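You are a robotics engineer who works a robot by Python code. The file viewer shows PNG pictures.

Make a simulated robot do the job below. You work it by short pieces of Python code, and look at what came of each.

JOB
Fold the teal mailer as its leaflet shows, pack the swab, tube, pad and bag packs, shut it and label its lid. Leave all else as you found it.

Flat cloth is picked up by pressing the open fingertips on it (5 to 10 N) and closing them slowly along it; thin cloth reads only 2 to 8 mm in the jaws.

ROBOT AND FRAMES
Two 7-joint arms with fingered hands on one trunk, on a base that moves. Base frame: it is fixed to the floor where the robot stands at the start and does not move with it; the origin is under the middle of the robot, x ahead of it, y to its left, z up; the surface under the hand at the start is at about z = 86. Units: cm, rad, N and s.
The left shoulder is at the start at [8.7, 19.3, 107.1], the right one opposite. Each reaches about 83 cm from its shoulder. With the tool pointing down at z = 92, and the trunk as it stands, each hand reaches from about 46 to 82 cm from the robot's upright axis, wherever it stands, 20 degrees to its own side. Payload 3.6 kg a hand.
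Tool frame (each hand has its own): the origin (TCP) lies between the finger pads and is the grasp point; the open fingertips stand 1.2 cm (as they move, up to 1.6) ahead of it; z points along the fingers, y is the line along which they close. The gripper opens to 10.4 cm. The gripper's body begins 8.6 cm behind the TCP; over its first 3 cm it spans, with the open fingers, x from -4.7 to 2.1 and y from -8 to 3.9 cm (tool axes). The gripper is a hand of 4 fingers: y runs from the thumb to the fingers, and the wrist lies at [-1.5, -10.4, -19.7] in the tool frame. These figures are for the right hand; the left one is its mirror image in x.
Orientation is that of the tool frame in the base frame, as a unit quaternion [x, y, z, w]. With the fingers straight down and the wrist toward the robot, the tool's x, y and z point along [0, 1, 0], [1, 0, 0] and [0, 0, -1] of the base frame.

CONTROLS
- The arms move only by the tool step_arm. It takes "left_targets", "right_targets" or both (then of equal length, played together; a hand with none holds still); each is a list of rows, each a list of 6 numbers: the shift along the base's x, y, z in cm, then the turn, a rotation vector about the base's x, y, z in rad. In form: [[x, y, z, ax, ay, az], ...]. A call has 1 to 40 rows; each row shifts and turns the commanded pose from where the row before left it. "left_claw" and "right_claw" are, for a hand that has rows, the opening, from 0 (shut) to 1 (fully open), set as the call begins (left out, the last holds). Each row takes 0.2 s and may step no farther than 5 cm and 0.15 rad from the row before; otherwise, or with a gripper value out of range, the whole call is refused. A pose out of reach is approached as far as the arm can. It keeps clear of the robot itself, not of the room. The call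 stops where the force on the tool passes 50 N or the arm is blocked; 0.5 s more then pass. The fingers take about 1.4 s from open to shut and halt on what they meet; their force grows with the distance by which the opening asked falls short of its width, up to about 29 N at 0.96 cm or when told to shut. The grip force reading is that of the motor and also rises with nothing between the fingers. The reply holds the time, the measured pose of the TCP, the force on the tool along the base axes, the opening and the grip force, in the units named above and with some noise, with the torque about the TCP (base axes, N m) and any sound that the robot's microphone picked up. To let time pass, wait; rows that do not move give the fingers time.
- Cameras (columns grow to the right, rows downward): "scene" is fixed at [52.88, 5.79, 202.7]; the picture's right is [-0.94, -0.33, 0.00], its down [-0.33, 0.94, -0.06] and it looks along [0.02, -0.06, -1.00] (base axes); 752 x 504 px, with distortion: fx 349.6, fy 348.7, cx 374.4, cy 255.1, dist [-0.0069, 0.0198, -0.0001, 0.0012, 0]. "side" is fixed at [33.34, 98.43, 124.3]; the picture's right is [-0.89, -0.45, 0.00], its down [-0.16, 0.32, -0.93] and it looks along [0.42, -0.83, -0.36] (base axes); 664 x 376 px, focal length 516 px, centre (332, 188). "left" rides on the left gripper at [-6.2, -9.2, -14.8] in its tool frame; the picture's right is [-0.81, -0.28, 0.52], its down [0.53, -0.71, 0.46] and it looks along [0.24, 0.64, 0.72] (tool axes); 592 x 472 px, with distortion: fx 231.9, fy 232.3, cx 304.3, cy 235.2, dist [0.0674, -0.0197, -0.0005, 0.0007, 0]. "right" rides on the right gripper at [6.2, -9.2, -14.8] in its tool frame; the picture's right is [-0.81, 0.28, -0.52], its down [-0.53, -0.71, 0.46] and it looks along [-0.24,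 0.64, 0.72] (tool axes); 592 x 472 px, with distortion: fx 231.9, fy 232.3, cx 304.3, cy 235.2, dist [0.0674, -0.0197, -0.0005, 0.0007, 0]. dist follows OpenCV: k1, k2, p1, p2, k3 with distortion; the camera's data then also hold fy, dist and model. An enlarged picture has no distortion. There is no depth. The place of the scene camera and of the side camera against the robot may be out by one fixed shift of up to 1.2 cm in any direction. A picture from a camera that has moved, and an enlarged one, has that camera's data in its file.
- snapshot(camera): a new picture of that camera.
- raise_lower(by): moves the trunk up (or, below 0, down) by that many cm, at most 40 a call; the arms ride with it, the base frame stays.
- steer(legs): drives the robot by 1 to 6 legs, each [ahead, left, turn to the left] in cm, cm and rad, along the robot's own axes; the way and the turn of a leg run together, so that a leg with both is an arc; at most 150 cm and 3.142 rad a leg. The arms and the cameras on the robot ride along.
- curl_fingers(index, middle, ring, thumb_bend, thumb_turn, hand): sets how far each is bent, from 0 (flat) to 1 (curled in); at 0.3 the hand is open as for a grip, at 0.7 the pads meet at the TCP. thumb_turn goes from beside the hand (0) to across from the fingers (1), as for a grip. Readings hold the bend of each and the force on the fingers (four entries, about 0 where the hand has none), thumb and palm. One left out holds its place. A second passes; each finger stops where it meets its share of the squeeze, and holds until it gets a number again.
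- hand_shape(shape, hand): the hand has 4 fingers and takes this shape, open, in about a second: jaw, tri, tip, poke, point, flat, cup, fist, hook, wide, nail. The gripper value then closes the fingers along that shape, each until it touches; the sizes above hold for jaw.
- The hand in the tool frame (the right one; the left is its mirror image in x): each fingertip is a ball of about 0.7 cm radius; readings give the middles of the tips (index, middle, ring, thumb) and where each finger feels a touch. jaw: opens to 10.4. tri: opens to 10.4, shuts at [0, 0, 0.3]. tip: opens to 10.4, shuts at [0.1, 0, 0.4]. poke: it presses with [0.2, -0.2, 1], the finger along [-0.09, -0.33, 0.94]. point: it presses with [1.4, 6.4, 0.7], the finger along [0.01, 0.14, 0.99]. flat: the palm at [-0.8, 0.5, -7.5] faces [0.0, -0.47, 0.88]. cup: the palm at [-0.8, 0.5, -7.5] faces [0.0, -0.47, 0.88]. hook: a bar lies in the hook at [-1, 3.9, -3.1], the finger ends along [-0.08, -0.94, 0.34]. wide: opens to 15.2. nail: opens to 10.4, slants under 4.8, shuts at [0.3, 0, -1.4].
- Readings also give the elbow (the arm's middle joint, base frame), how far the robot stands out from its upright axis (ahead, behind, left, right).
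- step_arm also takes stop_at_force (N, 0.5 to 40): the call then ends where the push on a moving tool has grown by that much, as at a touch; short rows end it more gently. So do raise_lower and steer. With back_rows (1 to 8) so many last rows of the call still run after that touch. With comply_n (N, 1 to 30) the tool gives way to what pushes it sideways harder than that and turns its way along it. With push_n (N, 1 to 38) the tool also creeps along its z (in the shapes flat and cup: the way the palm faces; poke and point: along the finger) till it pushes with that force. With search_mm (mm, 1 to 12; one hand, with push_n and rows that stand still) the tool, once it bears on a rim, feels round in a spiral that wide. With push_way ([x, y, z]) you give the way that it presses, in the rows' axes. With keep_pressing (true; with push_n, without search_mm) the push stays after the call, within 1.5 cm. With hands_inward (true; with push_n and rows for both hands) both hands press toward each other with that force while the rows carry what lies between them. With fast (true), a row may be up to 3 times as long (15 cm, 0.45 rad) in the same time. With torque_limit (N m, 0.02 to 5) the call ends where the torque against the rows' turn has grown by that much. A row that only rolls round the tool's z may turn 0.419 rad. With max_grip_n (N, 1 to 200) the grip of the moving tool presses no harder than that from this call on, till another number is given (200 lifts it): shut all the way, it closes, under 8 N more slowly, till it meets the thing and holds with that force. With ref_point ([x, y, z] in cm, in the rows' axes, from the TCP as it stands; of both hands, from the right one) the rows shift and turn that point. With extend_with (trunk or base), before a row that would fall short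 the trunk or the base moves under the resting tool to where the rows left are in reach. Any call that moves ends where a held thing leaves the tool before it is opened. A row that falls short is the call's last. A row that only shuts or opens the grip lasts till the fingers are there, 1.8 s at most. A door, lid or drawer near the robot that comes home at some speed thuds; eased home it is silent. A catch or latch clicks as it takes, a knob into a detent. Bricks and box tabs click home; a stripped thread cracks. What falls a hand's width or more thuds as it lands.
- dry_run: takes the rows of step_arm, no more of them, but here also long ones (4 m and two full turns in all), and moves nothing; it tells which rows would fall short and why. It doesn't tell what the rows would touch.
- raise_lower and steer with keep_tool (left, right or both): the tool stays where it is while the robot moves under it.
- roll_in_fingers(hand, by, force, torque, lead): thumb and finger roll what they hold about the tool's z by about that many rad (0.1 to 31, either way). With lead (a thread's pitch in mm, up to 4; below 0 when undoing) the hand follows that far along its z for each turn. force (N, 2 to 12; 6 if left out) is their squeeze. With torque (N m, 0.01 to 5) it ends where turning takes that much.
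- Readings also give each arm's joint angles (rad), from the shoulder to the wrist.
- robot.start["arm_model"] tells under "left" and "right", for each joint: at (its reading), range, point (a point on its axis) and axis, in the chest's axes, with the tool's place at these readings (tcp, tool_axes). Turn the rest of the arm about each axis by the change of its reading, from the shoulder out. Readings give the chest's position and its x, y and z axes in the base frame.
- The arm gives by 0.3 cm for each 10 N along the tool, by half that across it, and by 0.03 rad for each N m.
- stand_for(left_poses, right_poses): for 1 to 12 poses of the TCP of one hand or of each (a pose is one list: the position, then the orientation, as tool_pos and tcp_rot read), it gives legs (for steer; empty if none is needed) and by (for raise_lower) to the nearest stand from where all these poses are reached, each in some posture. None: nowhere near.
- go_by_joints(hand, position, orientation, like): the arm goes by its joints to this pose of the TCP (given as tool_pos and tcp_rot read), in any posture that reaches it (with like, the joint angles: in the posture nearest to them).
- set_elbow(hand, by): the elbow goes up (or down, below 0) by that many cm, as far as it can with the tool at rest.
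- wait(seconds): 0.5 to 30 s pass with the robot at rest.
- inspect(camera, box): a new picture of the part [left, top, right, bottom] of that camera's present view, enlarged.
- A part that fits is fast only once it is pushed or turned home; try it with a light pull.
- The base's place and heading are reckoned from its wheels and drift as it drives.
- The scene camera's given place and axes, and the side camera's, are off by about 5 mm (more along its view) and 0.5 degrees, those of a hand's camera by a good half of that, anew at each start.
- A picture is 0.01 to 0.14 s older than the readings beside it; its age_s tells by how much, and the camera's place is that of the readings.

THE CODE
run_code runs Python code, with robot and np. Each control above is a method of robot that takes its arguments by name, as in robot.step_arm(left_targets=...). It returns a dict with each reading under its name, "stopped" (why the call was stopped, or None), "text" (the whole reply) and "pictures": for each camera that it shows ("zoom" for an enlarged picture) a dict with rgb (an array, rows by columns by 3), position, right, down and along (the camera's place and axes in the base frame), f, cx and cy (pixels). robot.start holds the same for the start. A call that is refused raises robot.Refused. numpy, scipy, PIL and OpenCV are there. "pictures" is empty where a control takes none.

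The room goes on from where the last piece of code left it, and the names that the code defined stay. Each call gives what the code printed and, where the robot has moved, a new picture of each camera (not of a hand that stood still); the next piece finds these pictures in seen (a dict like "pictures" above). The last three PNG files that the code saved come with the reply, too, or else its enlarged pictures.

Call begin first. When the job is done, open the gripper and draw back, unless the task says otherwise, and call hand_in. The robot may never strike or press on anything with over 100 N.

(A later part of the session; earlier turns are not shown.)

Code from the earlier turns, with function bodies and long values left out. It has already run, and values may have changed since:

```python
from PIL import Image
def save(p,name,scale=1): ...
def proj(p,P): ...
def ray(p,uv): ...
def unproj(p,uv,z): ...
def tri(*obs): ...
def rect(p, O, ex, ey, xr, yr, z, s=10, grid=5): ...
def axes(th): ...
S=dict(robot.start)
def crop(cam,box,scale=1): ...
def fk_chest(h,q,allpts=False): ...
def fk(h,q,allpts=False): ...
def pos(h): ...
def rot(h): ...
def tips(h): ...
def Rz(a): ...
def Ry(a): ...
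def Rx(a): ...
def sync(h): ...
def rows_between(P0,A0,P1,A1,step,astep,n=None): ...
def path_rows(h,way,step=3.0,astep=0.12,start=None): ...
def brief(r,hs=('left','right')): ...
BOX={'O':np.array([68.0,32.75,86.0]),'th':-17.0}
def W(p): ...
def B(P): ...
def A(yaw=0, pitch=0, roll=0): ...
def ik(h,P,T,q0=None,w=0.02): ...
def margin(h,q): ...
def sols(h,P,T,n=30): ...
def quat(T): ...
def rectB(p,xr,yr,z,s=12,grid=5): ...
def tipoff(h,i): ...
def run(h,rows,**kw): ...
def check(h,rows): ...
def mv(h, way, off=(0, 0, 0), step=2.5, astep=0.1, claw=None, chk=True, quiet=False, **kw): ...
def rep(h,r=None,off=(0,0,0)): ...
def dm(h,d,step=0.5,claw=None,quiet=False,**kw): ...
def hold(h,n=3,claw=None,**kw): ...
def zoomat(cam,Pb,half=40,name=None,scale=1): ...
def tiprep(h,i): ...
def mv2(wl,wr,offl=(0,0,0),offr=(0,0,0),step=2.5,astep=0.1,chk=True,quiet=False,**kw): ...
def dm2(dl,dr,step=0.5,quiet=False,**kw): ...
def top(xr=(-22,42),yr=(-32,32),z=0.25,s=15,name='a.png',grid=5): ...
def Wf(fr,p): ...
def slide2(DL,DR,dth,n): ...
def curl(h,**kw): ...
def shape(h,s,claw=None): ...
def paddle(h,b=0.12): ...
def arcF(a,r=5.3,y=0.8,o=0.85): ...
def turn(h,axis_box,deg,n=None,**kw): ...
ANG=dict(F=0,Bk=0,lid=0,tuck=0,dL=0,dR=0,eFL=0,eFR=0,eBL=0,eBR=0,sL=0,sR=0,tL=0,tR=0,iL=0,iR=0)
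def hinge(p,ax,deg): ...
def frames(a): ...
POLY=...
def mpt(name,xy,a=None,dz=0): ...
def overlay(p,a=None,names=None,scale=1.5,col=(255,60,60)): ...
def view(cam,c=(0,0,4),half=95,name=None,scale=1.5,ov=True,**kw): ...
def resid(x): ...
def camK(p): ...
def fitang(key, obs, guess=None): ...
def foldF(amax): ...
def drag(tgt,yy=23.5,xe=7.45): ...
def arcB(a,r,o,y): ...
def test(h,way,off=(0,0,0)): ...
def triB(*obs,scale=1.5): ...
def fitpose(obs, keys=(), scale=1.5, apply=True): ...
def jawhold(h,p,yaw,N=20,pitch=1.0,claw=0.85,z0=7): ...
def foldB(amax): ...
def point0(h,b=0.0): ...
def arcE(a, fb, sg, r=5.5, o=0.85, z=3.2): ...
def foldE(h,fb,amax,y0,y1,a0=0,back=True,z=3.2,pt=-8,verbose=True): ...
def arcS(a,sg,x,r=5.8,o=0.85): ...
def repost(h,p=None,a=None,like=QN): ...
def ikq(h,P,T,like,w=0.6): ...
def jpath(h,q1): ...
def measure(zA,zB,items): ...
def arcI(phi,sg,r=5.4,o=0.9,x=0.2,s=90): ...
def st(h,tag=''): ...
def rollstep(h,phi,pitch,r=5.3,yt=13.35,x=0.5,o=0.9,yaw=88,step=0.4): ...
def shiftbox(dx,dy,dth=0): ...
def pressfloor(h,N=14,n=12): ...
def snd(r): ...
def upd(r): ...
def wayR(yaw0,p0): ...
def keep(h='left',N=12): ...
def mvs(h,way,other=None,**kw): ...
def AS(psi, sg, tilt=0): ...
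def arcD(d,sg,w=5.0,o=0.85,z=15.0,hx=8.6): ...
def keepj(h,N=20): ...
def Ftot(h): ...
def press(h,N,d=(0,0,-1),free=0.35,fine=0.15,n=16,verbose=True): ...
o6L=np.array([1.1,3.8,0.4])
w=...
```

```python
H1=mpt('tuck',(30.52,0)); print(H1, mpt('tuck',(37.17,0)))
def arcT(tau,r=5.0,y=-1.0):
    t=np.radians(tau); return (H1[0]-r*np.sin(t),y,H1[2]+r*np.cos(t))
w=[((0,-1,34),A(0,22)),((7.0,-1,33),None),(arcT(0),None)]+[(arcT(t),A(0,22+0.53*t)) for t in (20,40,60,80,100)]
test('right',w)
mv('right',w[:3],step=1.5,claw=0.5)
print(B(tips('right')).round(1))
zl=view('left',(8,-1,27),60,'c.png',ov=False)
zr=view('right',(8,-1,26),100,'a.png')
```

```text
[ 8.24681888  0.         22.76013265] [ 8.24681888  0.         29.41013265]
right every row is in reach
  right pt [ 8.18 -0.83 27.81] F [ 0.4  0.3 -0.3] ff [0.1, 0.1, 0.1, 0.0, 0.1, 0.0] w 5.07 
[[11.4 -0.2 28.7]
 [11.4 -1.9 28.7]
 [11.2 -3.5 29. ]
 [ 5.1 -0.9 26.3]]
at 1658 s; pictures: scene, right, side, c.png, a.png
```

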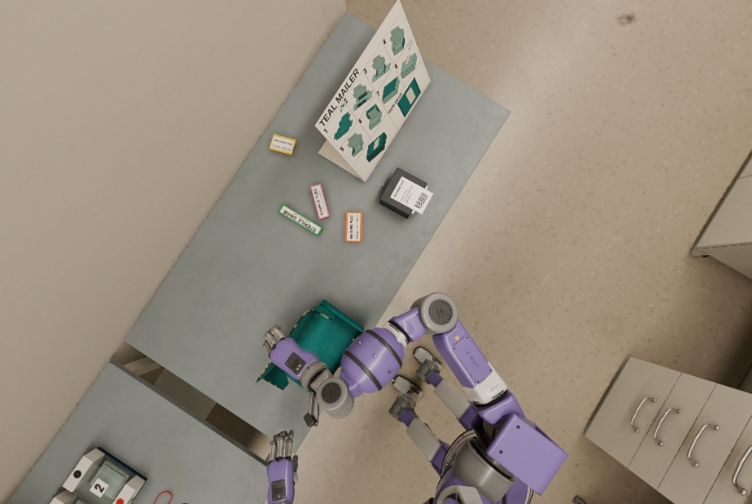

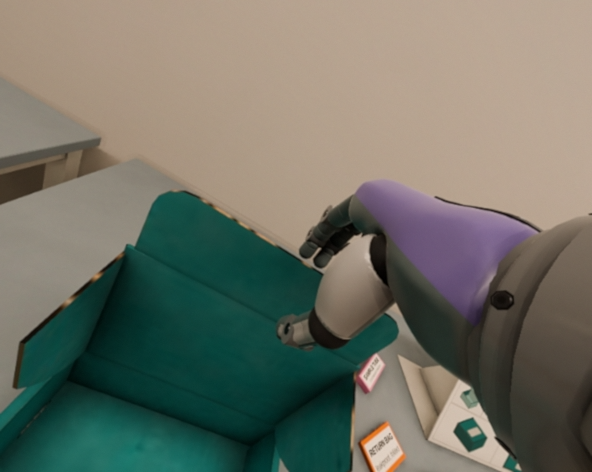

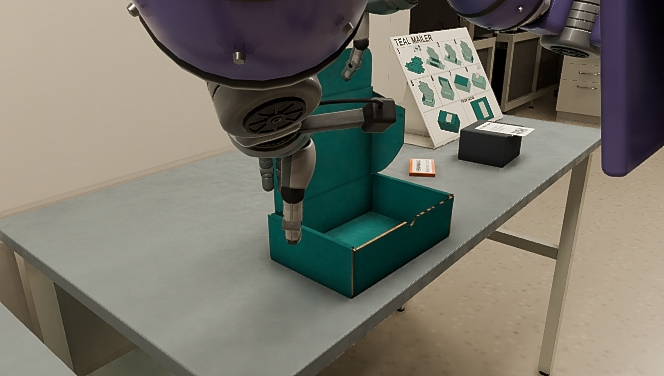

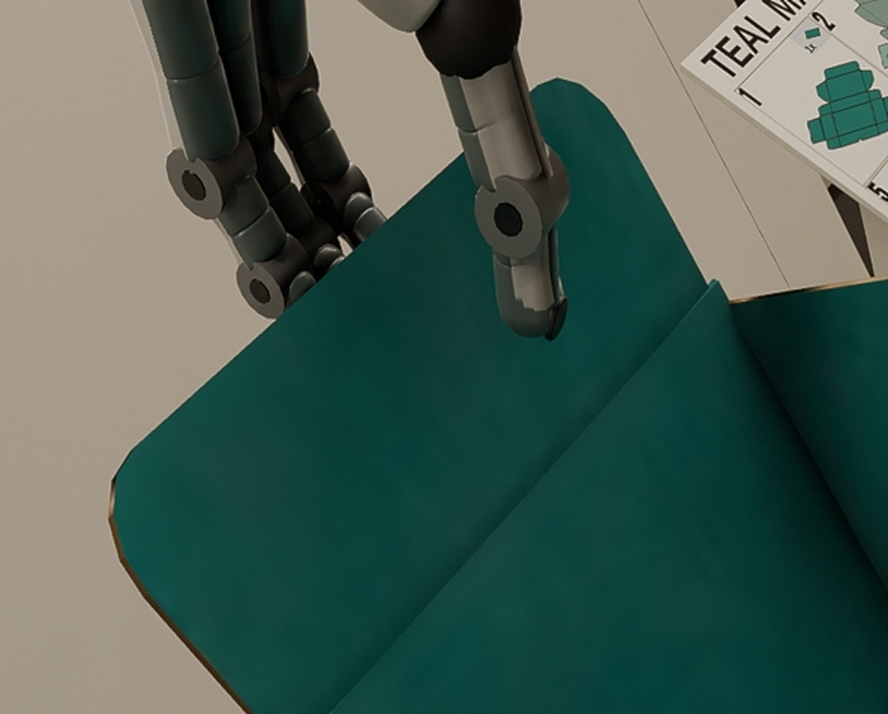

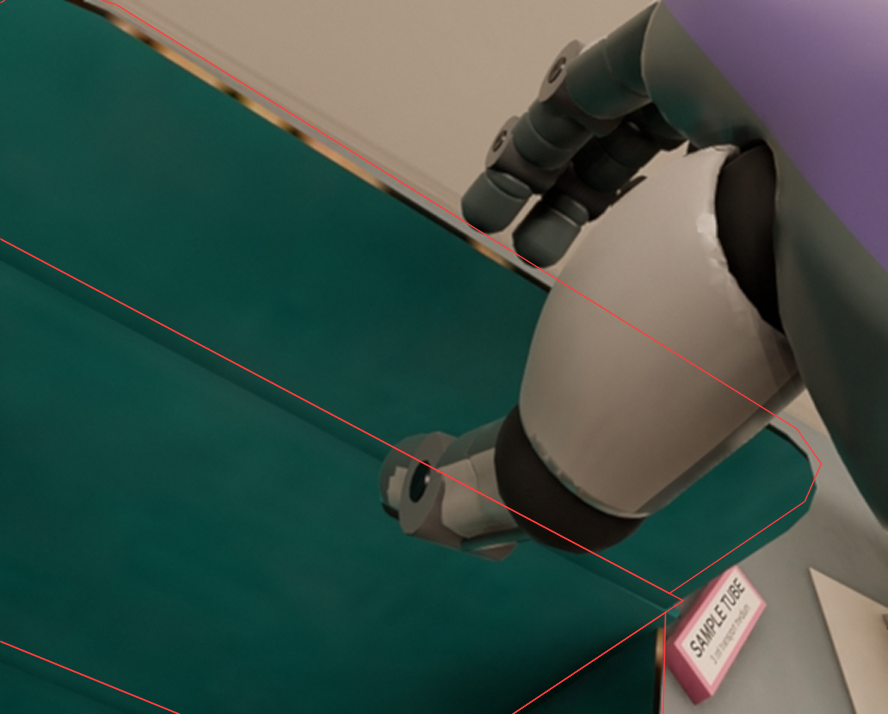

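```python
H1=H1+np.array([-0.1,0,-0.25])
mv('right',[(arcT(0),None)],step=0.3,quiet=True)
hold('right',3,claw=0.15); hold('right',4,claw=0.0); rep('right'); print(S['right_touch'])
for t in (10,18,25,31,37,43,50):
    r=mv('right',[(arcT(t),A(0,22+0.53*t))],step=0.3,astep=0.03,quiet=True); rep('right')
    if Ftot('right')>25 or r['stopped']: break
zl=view('left',(6,-1,22),110,'c.png',ov=False)
view('side',(6,0,22),70,'b.png',ov=False)
```

```text
right pt [ 8.13 -1.02 27.39] F [-0.2  0.1 -0.1] ff [18.0, 5.9, 2.8, 0.0, 26.7, 0.0] w 0.0 
[[0.65, 0.29, 0.28], [-1.0, 0.06, 0.1], [-2.7, 0.12, -0.22], [-0.03, -0.15, 0.44]]
  right pt [ 7.19 -1.07 27.4 ] F [ 0.3  0.1 -0.6] ff [18.8, 5.7, 2.6, 0.0, 27.3, 0.0] w 0.0 
  right pt [ 6.52 -0.85 27.2 ] F [-0.1 -1.2 -1. ] ff [18.2, 6.0, 3.2, 0.0, 27.5, 0.1] w 0.0 
  right pt [ 6.2  -0.99 27.25] F [-0.6  1.   0.9] ff [19.8, 5.9, 2.8, 0.1, 28.6, 0.0] w 0.0 
  right pt [ 5.52 -1.11 26.83] F [0.5 0.  1.5] ff [19.9, 6.1, 2.7, 0.0, 28.4, 0.0] w 0.0 
  right pt [ 4.95 -0.94 26.81] F [-1.4  1.4  3. ] ff [20.1, 6.3, 3.1, 0.0, 29.0, 0.0] w 0.0 
  right pt [ 4.72 -0.75 26.35] F [-2.6  0.4 10.5] ff [21.1, 7.4, 2.7, 0.0, 28.8, 0.0] w 0.0 
  right pt [ 4.24 -0.88 25.86] F [-3.8  3.1 14.1] ff [21.4, 7.9, 3.9, 0.1, 29.2, 0.0] w 0.0
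at 1668 s; pictures: scene, right, side, c.png, b.png
```

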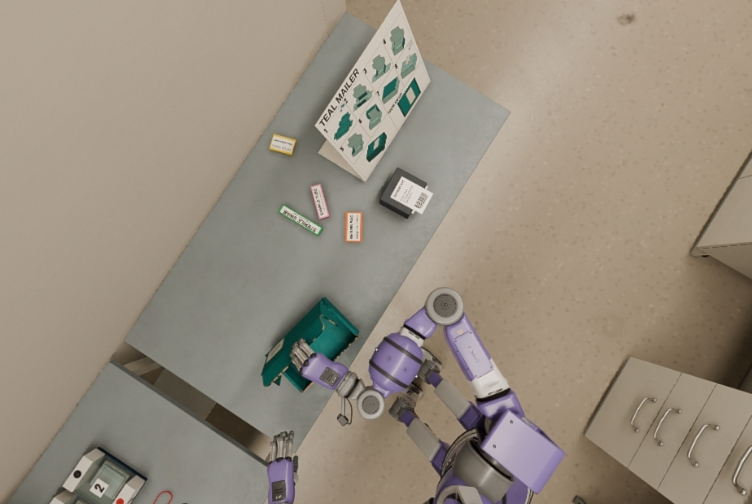

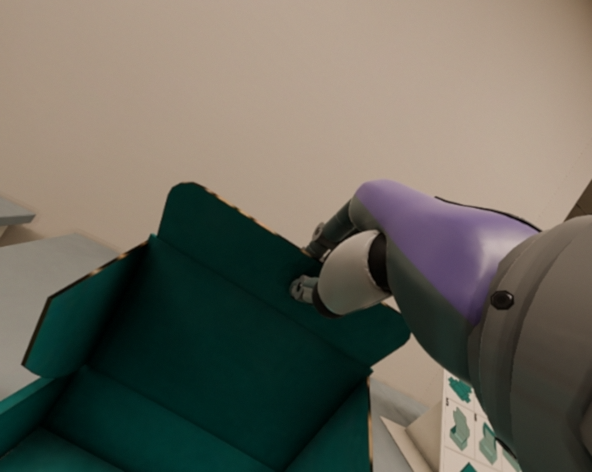

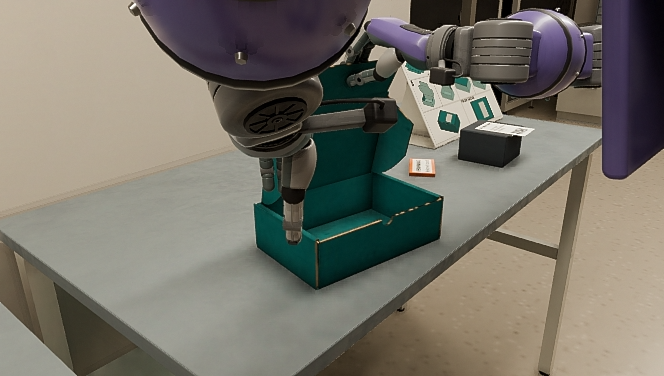

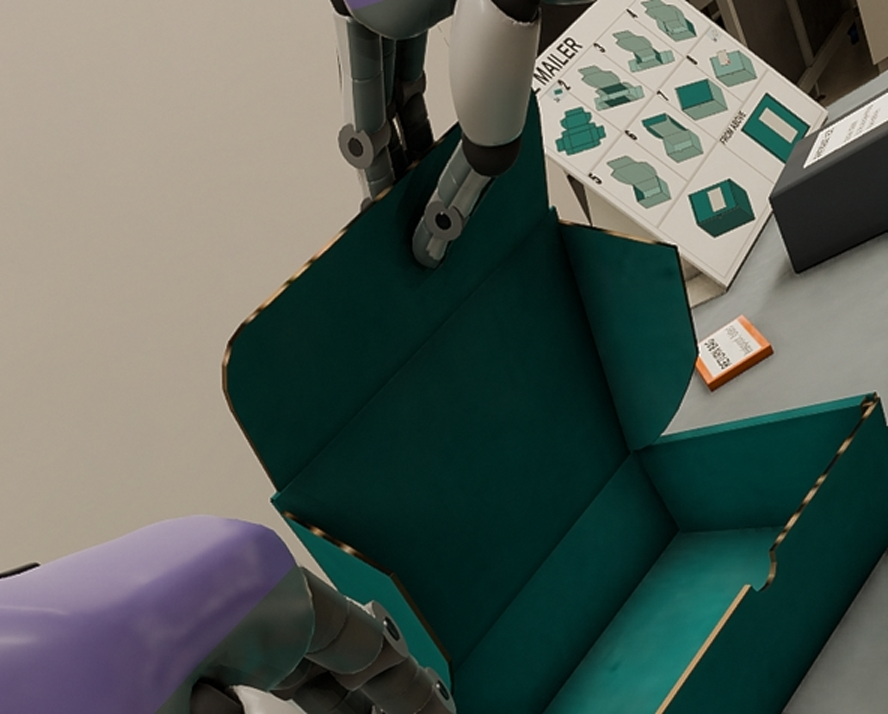

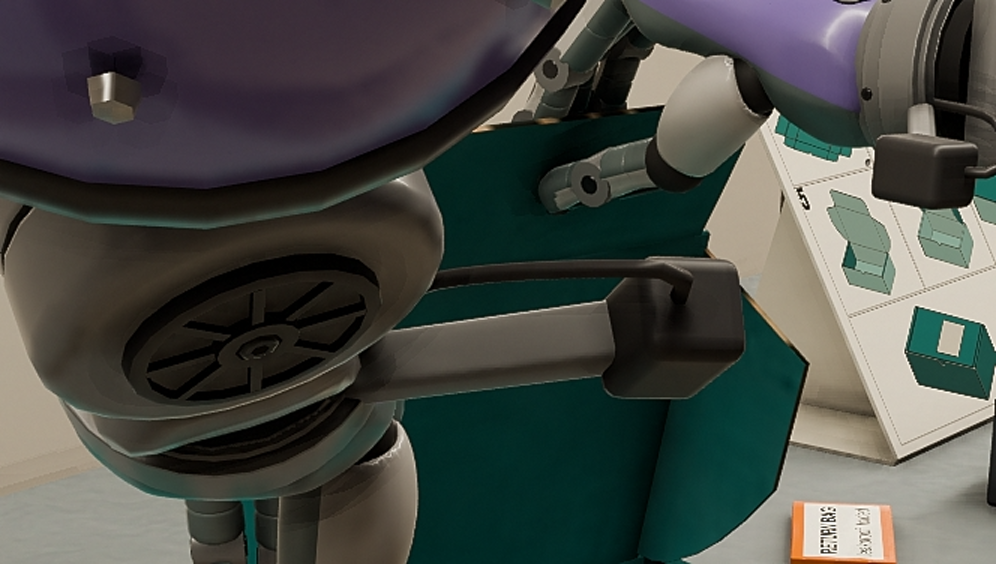

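```python
ANG.update(Bk=91,lid=20,tuck=12)
fitpose([(zl,'F',(-15.12,-12),(873,399)),(zl,'floor',(7.75,-11.5),(679,528)),(zl,'lid',(15.07,-11.2),(634,450)),(zl,'lid',(30.52,-11.2),(552,210)),(zl,'lid',(30.52,11.2),(272,497)),(zl,'tuck',(36.7,10),(226,355))],keys=('lid','tuck'))
rep('right'); print(mpt('tuck',(30.52,0)),mpt('tuck',(37.17,0)))
zs=view('scene',(0,0,10),60,'b.png')
zr=view('right',(3,0,12),230,'a.png')
zl=view('left',(0,0,12),200,'c.png')
```

```text
shift [  3.45  -1.09 -11.56] {'lid': np.float64(10.0), 'tuck': np.float64(14.1)} res [-1.  2.  4.  2.  2.  1. -1.  5.  6. -5. -1.  3.]
in table frame [ 8.32 -2.96  0.  ] -13.94
  right pt [ 0.73  0.36 25.86] F [-4.3  2.3 14.1] ff [21.4, 7.9, 3.9, 0.1, 29.2, 0.0] w 0.0 
[ 4.80648179  0.         22.48701052] [ 1.98432959  0.         28.50846856]
at 1668 s; pictures: b.png, a.png, c.png
```

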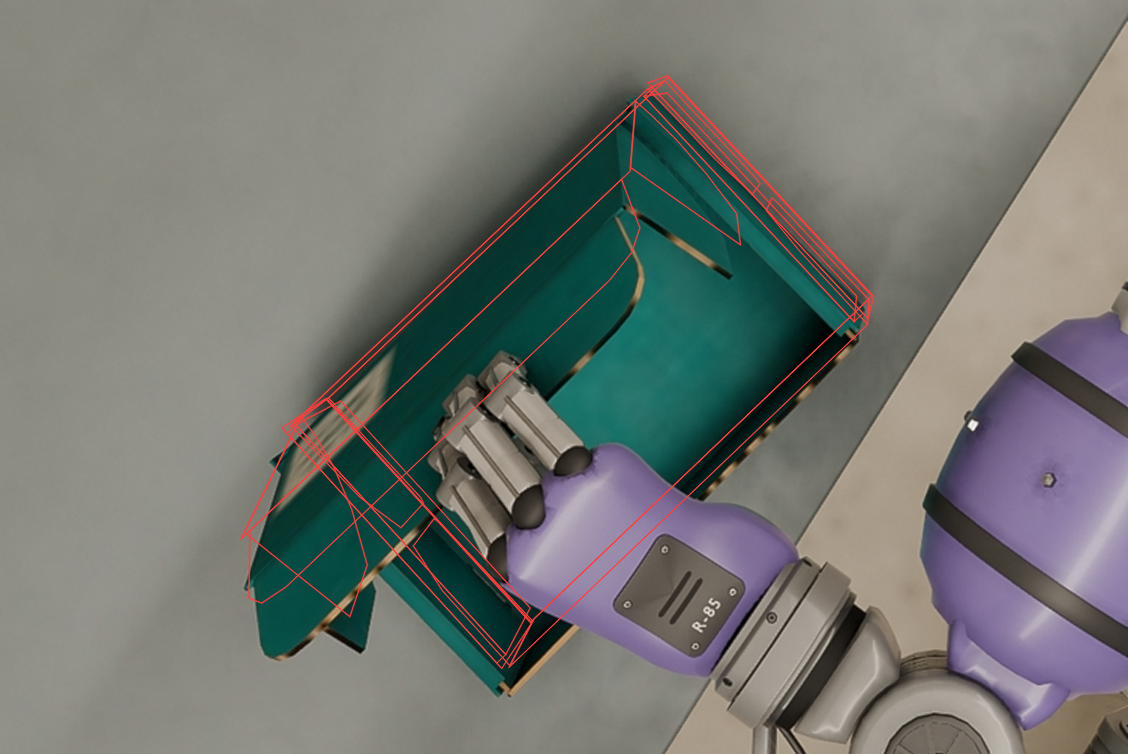

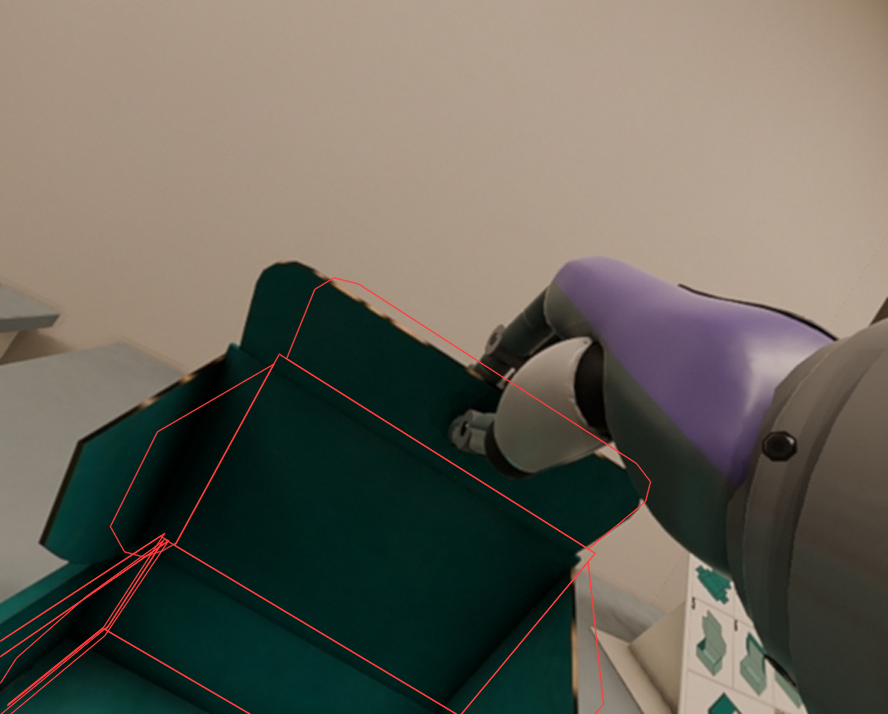

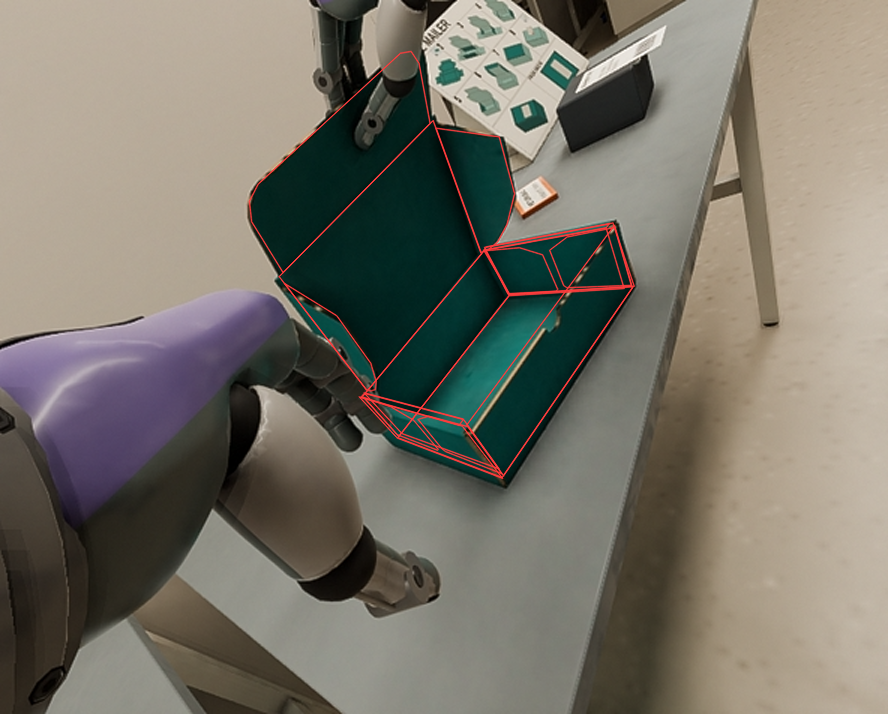

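```python
fitpose([(zs,'F',(-15.12,12),(511,693)),(zs,'F',(-15.12,-12),(857,339)),(zs,'sL',(7.95,19.6),(272,461)),(zs,'lid',(30.52,11.2),(246,586)),(zs,'lid',(30.52,-11.2),(620,208)),
 (zr,'lid',(30.52,11.2),(231,346)),(zr,'lid',(30.52,-11.2),(579,559)),(zr,'tuck',(36.7,10),(267,268)),(zr,'dL',(27.6,17.5),(79,442)),(zr,'dL',(22,17.5),(41,543))],keys=('lid','tuck','dL','F'))
rep('right'); print(mpt('lid',(15.07,0)),mpt('tuck',(30.52,0)),mpt('tuck',(37.17,0)), B(tips('right')).round(1))
zs=view('scene',(0,0,10),60,'b.png')
zr=view('right',(3,0,12),230,'a.png')
```

```text
shift [-0.29  1.22  2.58] {'lid': np.float64(14.8), 'tuck': np.float64(24.0), 'dL': np.float64(84.2), 'F': np.float64(85.2)} res [ 1.  3. -2. -2. -2.  1.  6. 10.  4.  3.  4. -0. -0. -4.  2.  3.  1. -2.
  4. -7.]
in table frame [ 8.34 -1.7   0.  ] -11.36
  right pt [ 0.98 -0.9  25.86] F [-4.2  2.5 14.1] ff [21.4, 7.9, 3.9, 0.1, 29.2, 0.0] w 0.0 
[7.74434267 0.         7.31890341] [ 3.53266996  0.         22.18377182] [-0.72430327  0.         27.29265417] [[ 1.7 -0.2 26.3]
 [ 1.8 -2.  26.1]
 [ 1.8 -3.5 26.2]
 [ 0.8 -0.8 25.4]]
at 1668 s; pictures: b.png, a.png
```

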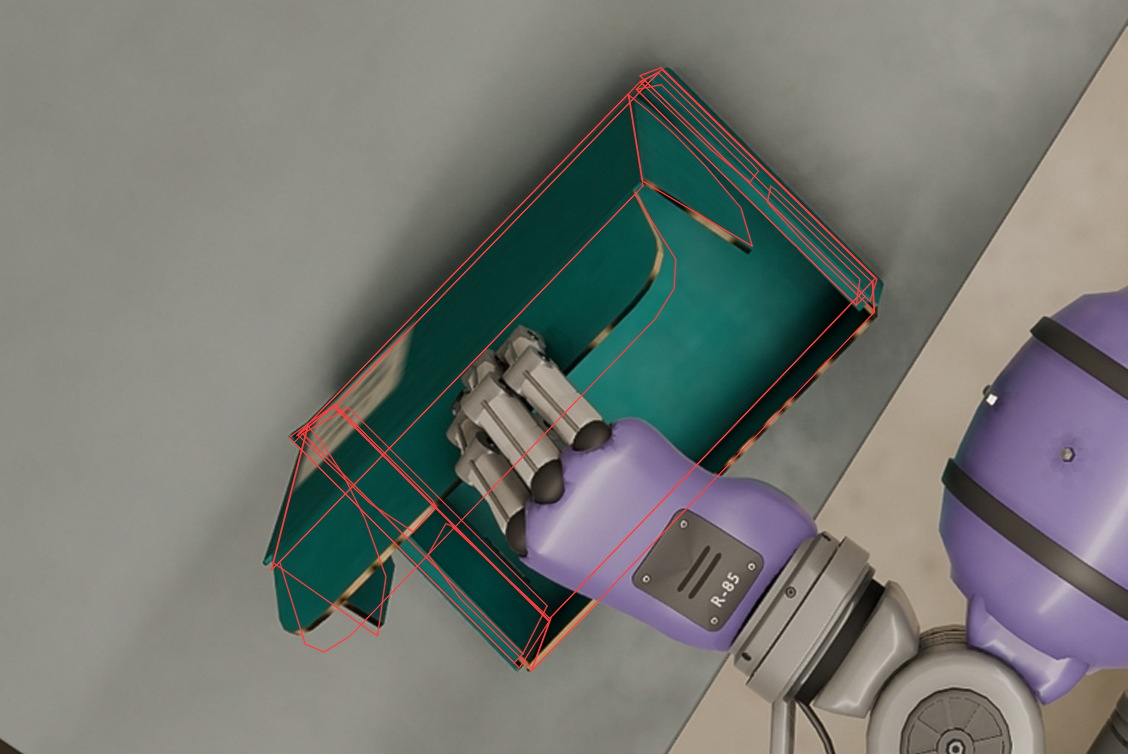

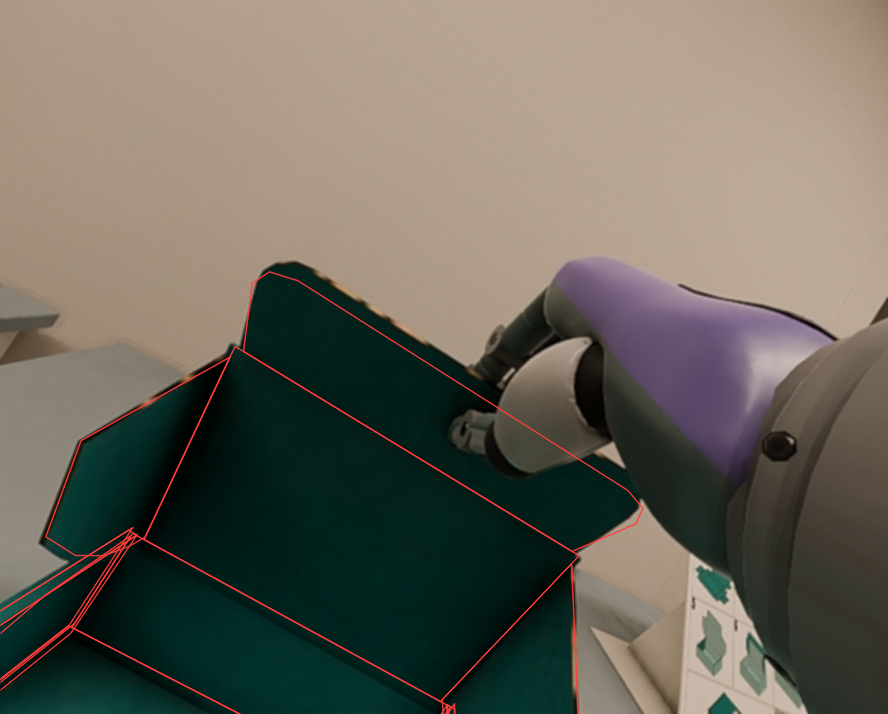

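```python
for c in ['scene','side','right','left']:
    p=robot.snapshot(camera=c)
z=view('scene',(0,0,6),70,'a.png')
z2=view('side',(2,0,12),110,'b.png')
p=robot.snapshot(camera='right')['pictures']['right']; Image.fromarray(p['rgb'].astype(np.uint8)).save('c.png')
rep('right',None) if False else None
print(B(pos('right')),B(tips('right')).round(1),S['right_finger forces'],S['right_wrist_force'])
print(B(pos('left')))
print(POLY)
```

```text
[ 0.98183342 -0.90246309 25.86      ] [[ 1.7 -0.2 26.3]
 [ 1.8 -2.  26.1]
 [ 1.8 -3.5 26.2]
 [ 0.8 -0.8 25.4]] [21.4, 7.9, 3.9, 0.1, 29.2, 0.0] [-2.8, 4.0, 14.1]
[-16.27348266  21.44253785  17.38      ]
{'floor': [(-7.87, -12.2), (7.87, -12.2), (7.87, 12.2), (-7.87, 12.2)], 'F': [(-7.87, -12), (-15.12, -12), (-15.12, 12), (-7.87, 12)], 'Bk': [(7.87, -12), (15.07, -12), (15.07, 12), (7.87, 12)], 'lid': [(15.07, -11.2), (30.52, -11.2), (30.52, 11.2), (15.07, 11.2)], 'tuck': [(30.52, -10.7), (35.5, -10.7), (36.7, -10), (37.17, -8.7), (37.17, 8.7), (36.7, 10), (35.5, 10.7), (30.52, 10.7)], 'dL': [(15.3, 11.2), (15.6, 12.3), (16.6, 13.9), (18.7, 15.7), (22, 17.5), (27.6, 17.5), (29.8, 11.2)], 'eFL': [(-8.2, 12), (-8.2, 19.1), (-8.5, 19.4), (-13.3, 19.4), (-14.6, 16.9), (-14.9, 12)], 'eBL': [(8.2, 12), (8.2, 19.1), (8.5, 19.4), (13.3, 19.4), (14.6, 16.9), (14.9, 12)], 'sL': [(-7.95, 12.25), (-7.95, 19.6), (7.95, 19.6), (7.95, 12.25)], 'tL': [(-7.6, 19.6), (-7.6, 20.2), (7.6, 20.2), (7.6, 19.6)], 'iL': [(-7.6, 20.2), (-7.3, 27.27), (7.3, 27.27), (7.6, 20.2)], 'dR': [(15.3, -11.2), (15.6, -12.3), (16.6, -13.9), (18.7, -15.7), (22, -17.5), (27.6, -17.5), (29.8, -11.2)], 'eFR': [(-8.2, -12), (-8.2, -19.1), (-8.5, -19.4), (-13.3, -19.4), (-14.6, -16.9), (-14.9, -12)], 'eBR': [(8.2, -12), (8.2, -19.1), (8.5, -19.4), (13.3, -19.4), (14.6, -16.9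), (14.9, -12)], 'sR': [(-7.95, -12.25), (-7.95, -19.6), (7.95, -19.6), (7.95, -12.25)], 'tR': [(-7.6, -19.6), (-7.6, -20.2), (7.6, -20.2), (7.6, -19.6)], 'iR': [(-7.6, -20.2), (-7.3, -27.27), (7.3, -27.27), (7.6, -20.2)]}
at 1668 s; pictures: a.png, b.png, c.png
```

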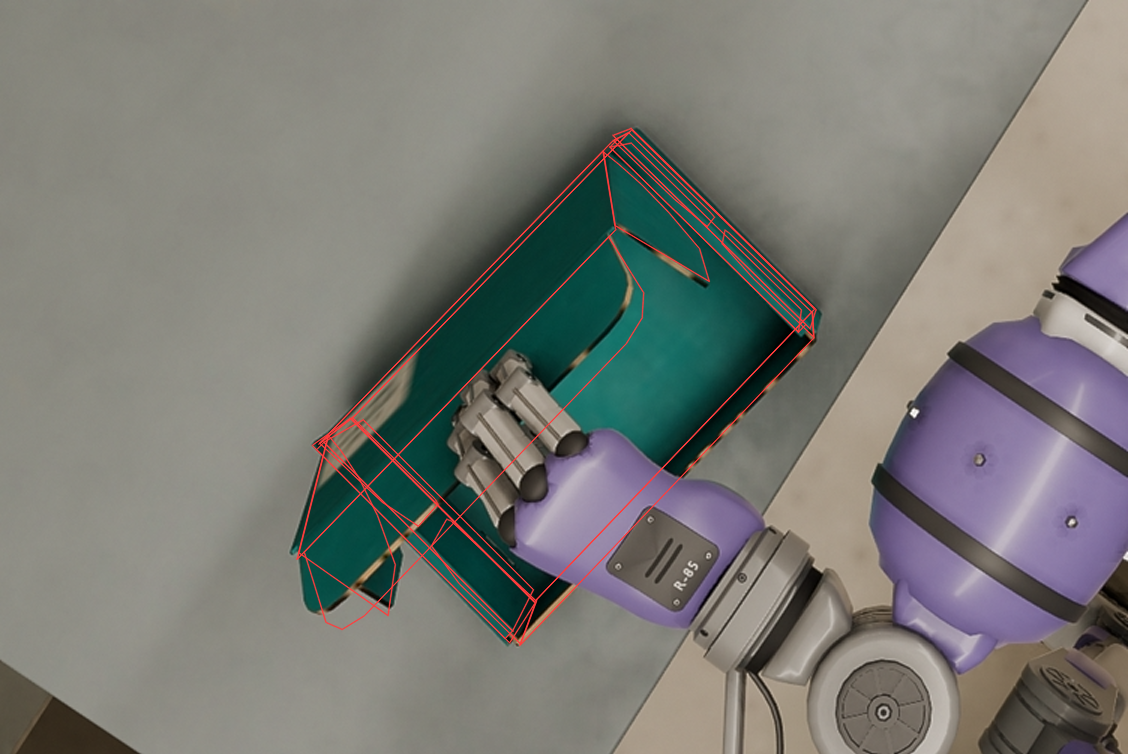

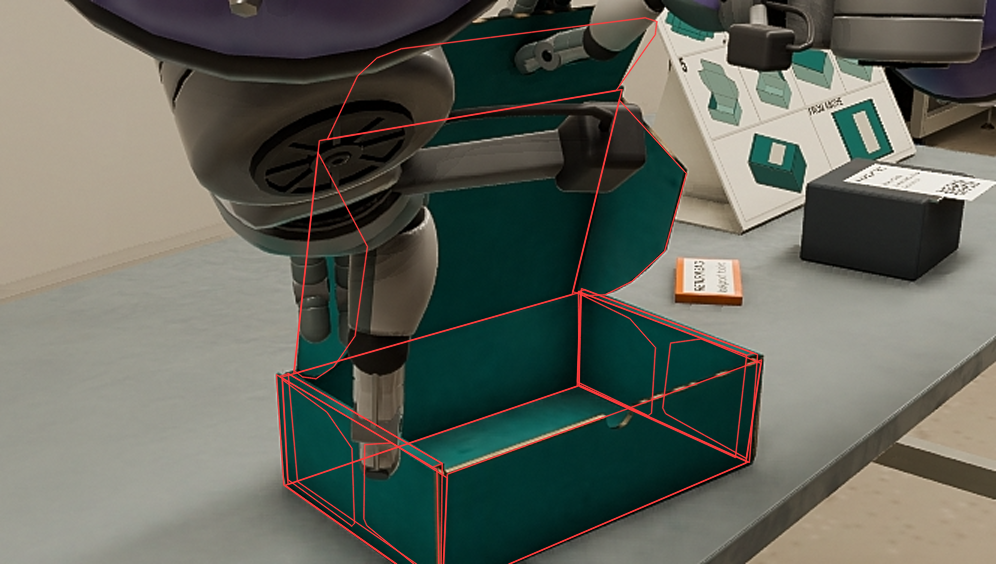

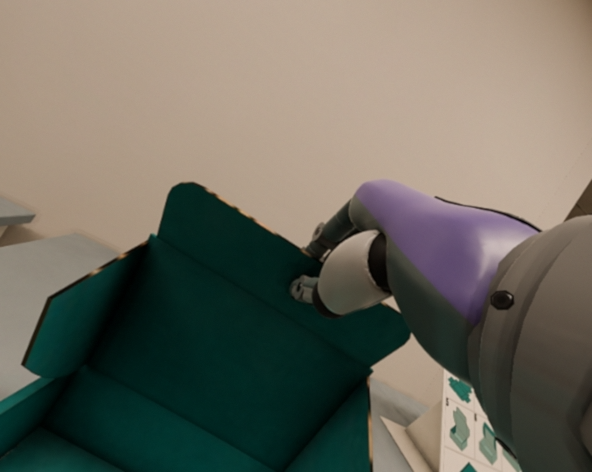

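```python
R=Rz(BOX['th']).T@rot('right'); print(R.round(2))
LH=np.array([7.74,0,7.32])
def chord():
    p=B(pos('right')); d=p-LH; L=np.hypot(d[0],d[2]); 
    c=(L*L-15.45**2-4.6**2)/(2*15.45*4.6)
    print('  pinch',p.round(2),'chord ang %.1f len %.2f tuck %.0f'%(np.degrees(np.arctan2(-d[0],d[2])),L,np.degrees(np.arccos(np.clip(c,-1,1)))),'F',(np.array(S['right_wrist_force'])@Rz(BOX['th'])).round(1),'ff',S['right_finger forces'],'w',S['right_width'])
chord()
for p,yaw,pit in [((1.8,-0.9,26.25),8,47),((2.8,-0.9,26.5),6,45),((3.8,-0.9,26.65),4,43),((4.8,-0.9,26.7),2,41)]:
    r=mv('right',[(p,A(yaw,pit))],step=0.4,quiet=True); chord()
    if r['stopped']: print(r['stopped']); break
z=view('scene',(0,0,6),70,'a.png'); z2=view('side',(2,0,14),110,'b.png')
```

```text
[[-0.16  0.65  0.74]
 [ 0.99  0.1   0.13]
 [ 0.01  0.75 -0.66]]
  pinch [ 0.98 -0.9  25.86] chord ang 20.0 len 19.73 tuck 24 F [-4.2  2.5 14.1] ff [21.4, 7.9, 3.9, 0.1, 29.2, 0.0] w 0.0
  pinch [ 1.95 -0.95 26.06] chord ang 17.2 len 19.61 tuck 29 F [-2.3  0.8  9.5] ff [22.1, 6.6, 3.7, 0.0, 29.9, 0.0] w 0.0
  pinch [ 2.85 -1.19 26.41] chord ang 14.4 len 19.71 tuck 25 F [-2.  -0.4  6.3] ff [21.5, 7.5, 4.6, 0.0, 31.8, 0.0] w 0.0
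  pinch [ 3.83 -0.93 26.51] chord ang 11.5 len 19.58 tuck 30 F [-0.5 -0.7  4.3] ff [20.7, 7.0, 4.4, 0.1, 31.2, 0.0] w 0.0
  pinch [ 4.91 -0.87 26.7 ] chord ang 8.3 len 19.59 tuck 29 F [-1.8 -1.7  6.4] ff [20.7, 7.3, 5.0, 0.0, 32.3, 0.0] w 0.0
at 1672 s; pictures: scene, right, side, a.png, b.png
```

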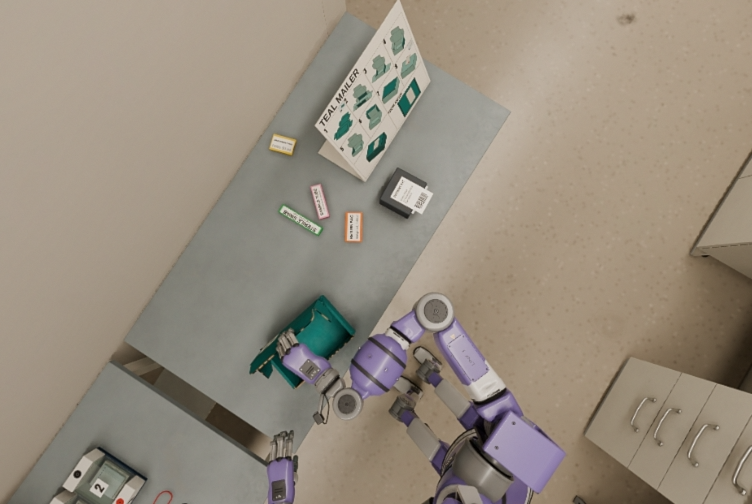

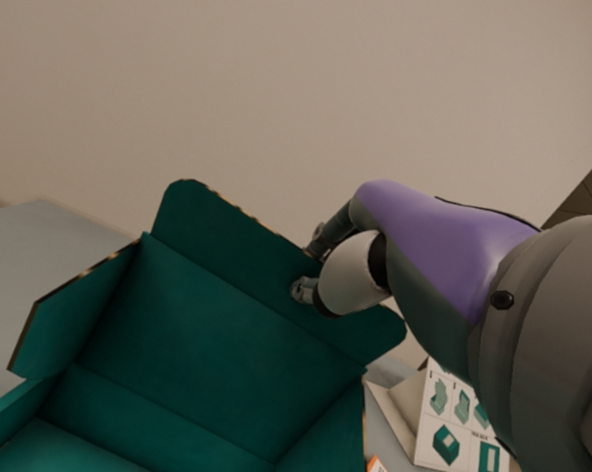

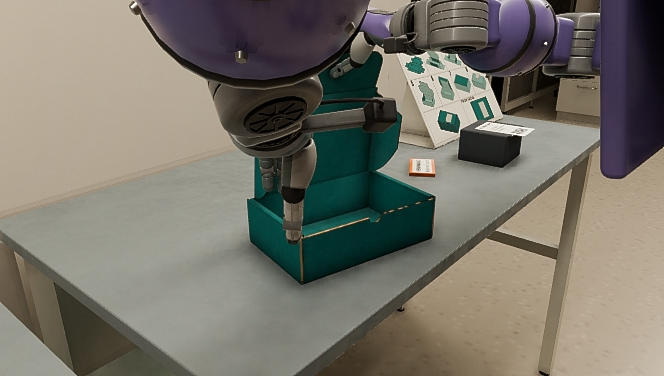

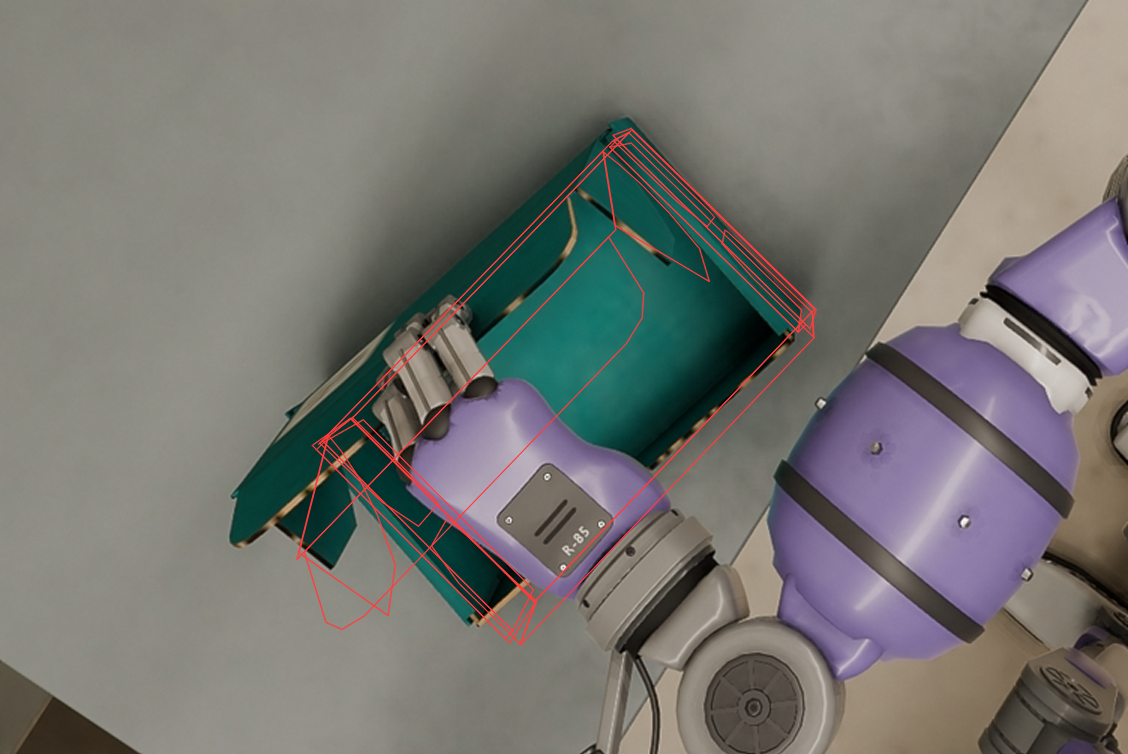

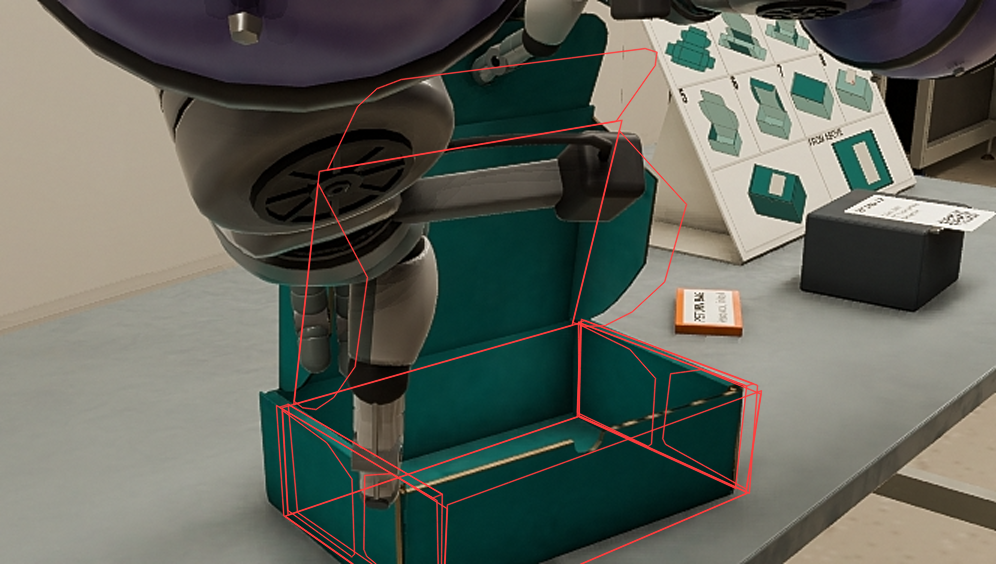

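```python
fitpose([(z,'F',(-15.12,-12),(793,340)),(z,'F',(-15.12,12),(477,623)),(z,'sL',(7.95,19.6),(287,412)),(z,'sR',(7.95,-19.6),(628,118)),(z,'lid',(30.52,11.2),(232,495)),(z,'tuck',(37.17,8.7),(248,540)),
(z2,'F',(-15.12,12),(403,490)),(z2,'F',(-15.12,-12),(738,391)),(z2,'F',(-7.87,-12),(733,490)),(z2,'sL',(7.95,19.6),(260,393)),(z2,'lid',(30.52,-11.2),(597,113))],keys=('lid','tuck'))
z=view('scene',(0,0,6),70,'a.png'); z2=view('side',(2,0,14),110,'b.png'); chord()
print(S['text'])
```

```text
shift [ 1.49  0.28 -4.77] {'lid': np.float64(7.5), 'tuck': np.float64(10.1)} res [  1.   4.  -1.   3.  -1.  -3. -17.   7.   3.   1.  10. -11.  -0.   2.
   5.   1.  -4.   5.   1.  -2.  -1.  -5.]
in table frame [ 9.86 -1.72  0.  ] -16.13
  pinch [ 3.5  -0.86 26.7 ] chord ang 12.3 len 19.84 tuck 20 F [-1.6 -1.8  6.4] ff [20.7, 7.3, 5.0, 0.0, 32.3, 0.0] w 0.0
time_s: 0.0
left_tool_pos: [38.26, 43.82, 100.44]
left_tcp_rot: [0.707, 0.707, 0.001, -0.001]
left_wrist_force: [0.6, -0.4, -0.7]
left_torque: [0.02, 0.03, -0.01]
left_width: 10.36
left_gripper_force: 0.1
left_shape: jaw
left_bend: [0.3, 0.3, 0.3, 0.3, 0.97]
left_finger forces: [0.0, 0.0, 0.0, 0.0, 0.0, 0.1]
left_fingertips: [[-0.58, 5.77, 0.32], [1.11, 5.86, 0.44], [2.8, 6.04, 0.02], [-0.02, -5.81, 0.18]]
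left_joint angles: [0.216, 1.271, 1.112, 2.103, 1.47, -1.703, 0.26]
left_elbow: [7.52, 49.9, 100.18]
right_tool_pos: [41.64, 5.5, 107.94]
right_tcp_rot: [0.707, 0.707, -0.001, 0.0]
right_wrist_force: [-0.8, -0.3, 0.1]
right_torque: [0.01, 0.02, -0.01]
right_width: 10.39
right_gripper_force: 0.0
right_shape: jaw
right_bend: [0.3, 0.3, 0.3, 0.3, 0.97]
right_finger forces: [0.0, 0.1, 0.0, 0.0, 0.1, 0.0]
right_fingertips: [[0.65, 5.76, 0.37], [-1.07, 5.97, 0.46], [-2.86, 5.84, -0.07], [-0.01, -5.85, 0.19]]
right_joint angles: [2.597, 0.227, -1.257, 1.955, -1.676, 1.892, -1.464]
right_elbow: [36.54, -24.05, 120.74]
trunk travel left (down, up): [-30.0, 23.6]
robot x, y, heading: [0.19, -0.16, -0.003]
stands out: [49.3, 28.4, 56.1, 30.0]
chest position: [6.95, 0.05, 108.2]
chest axes: [[0.8266, 0.0, -0.5628], [0.0, 1.0, 0.0], [0.5628, 0.0, 0.8266]]
at 1672 s; pictures: a.png, b.png
```

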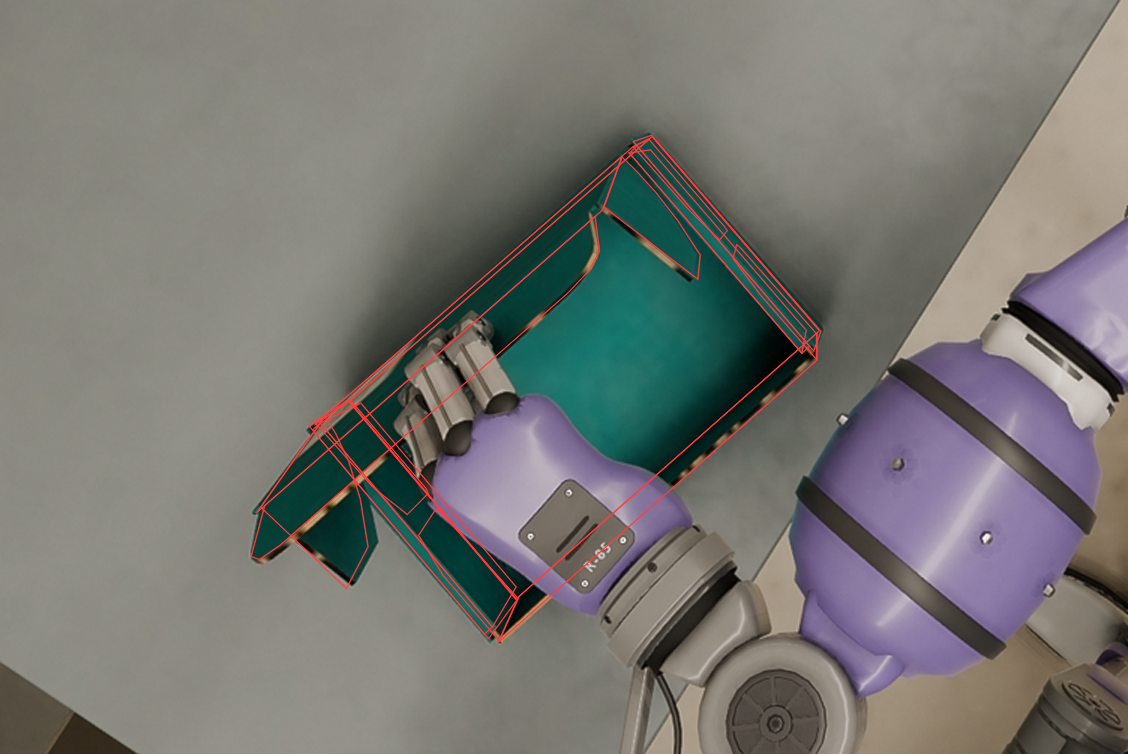

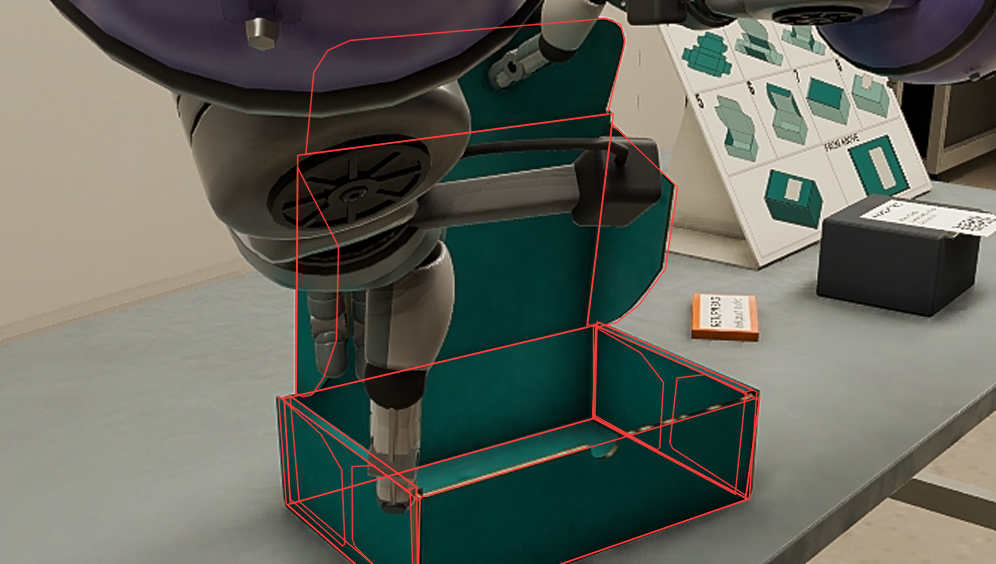

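```python
for i in range(9):
    r=dm('right',(0.03,0,-0.25),step=0.25,quiet=True); hold('right',1); chord()
    if r['stopped'] or Ftot('right')>32: print(r['stopped']); break
z=view('scene',(0,0,6),70,'a.png'); z2=view('side',(2,0,14),110,'b.png')
```

```text
pinch [ 3.51 -0.86 26.68] chord ang 12.3 len 19.82 tuck 21 F [-2.5 -2.5  8.9] ff [21.3, 7.5, 5.3, 0.1, 32.6, 0.0] w 0.0
  pinch [ 3.48 -0.85 26.65] chord ang 12.4 len 19.79 tuck 22 F [-2.2 -3.2 11.7] ff [21.5, 7.6, 5.5, 0.1, 32.5, 0.1] w 0.0
  pinch [ 3.33 -0.73 26.59] chord ang 12.9 len 19.77 tuck 23 F [-2.  -0.2 15. ] ff [20.7, 8.9, 6.3, 0.0, 32.4, 0.0] w 0.0
  pinch [ 3.5  -0.73 26.36] chord ang 12.6 len 19.51 tuck 32 F [-2.9 -0.  15.1] ff [20.2, 9.5, 5.5, 0.1, 30.4, 0.0] w 0.0
  pinch [ 3.39 -0.81 26.01] chord ang 13.1 len 19.19 tuck 40 F [-3.4  0.6 12.9] ff [20.9, 7.7, 4.9, 0.0, 28.2, 0.1] w 0.0
  pinch [ 3.51 -0.86 25.69] chord ang 13.0 len 18.85 tuck 48 F [-0.8  0.8 11. ] ff [20.5, 7.4, 4.3, 0.0, 27.8, 0.0] w 0.0
  pinch [ 3.6  -0.88 25.47] chord ang 12.8 len 18.62 tuck 52 F [-2.6  0.7  8.8] ff [20.3, 7.1, 4.1, 0.0, 27.4, 0.0] w 0.0
  pinch [ 3.62 -0.8  25.01] chord ang 13.1 len 18.16 tuck 60 F [-1.2  1.3  8.3] ff [20.0, 6.8, 3.8, 0.1, 27.3, 0.1] w 0.0
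  pinch [ 3.48 -0.77 24.64] chord ang 13.8 len 17.84 tuck 66 F [-1.6  0.2  6.6] ff [19.9, 6.1, 3.6, 0.0, 26.5, 0.1] w 0.0
at 1681 s; pictures: scene, right, side, a.png, b.png
```

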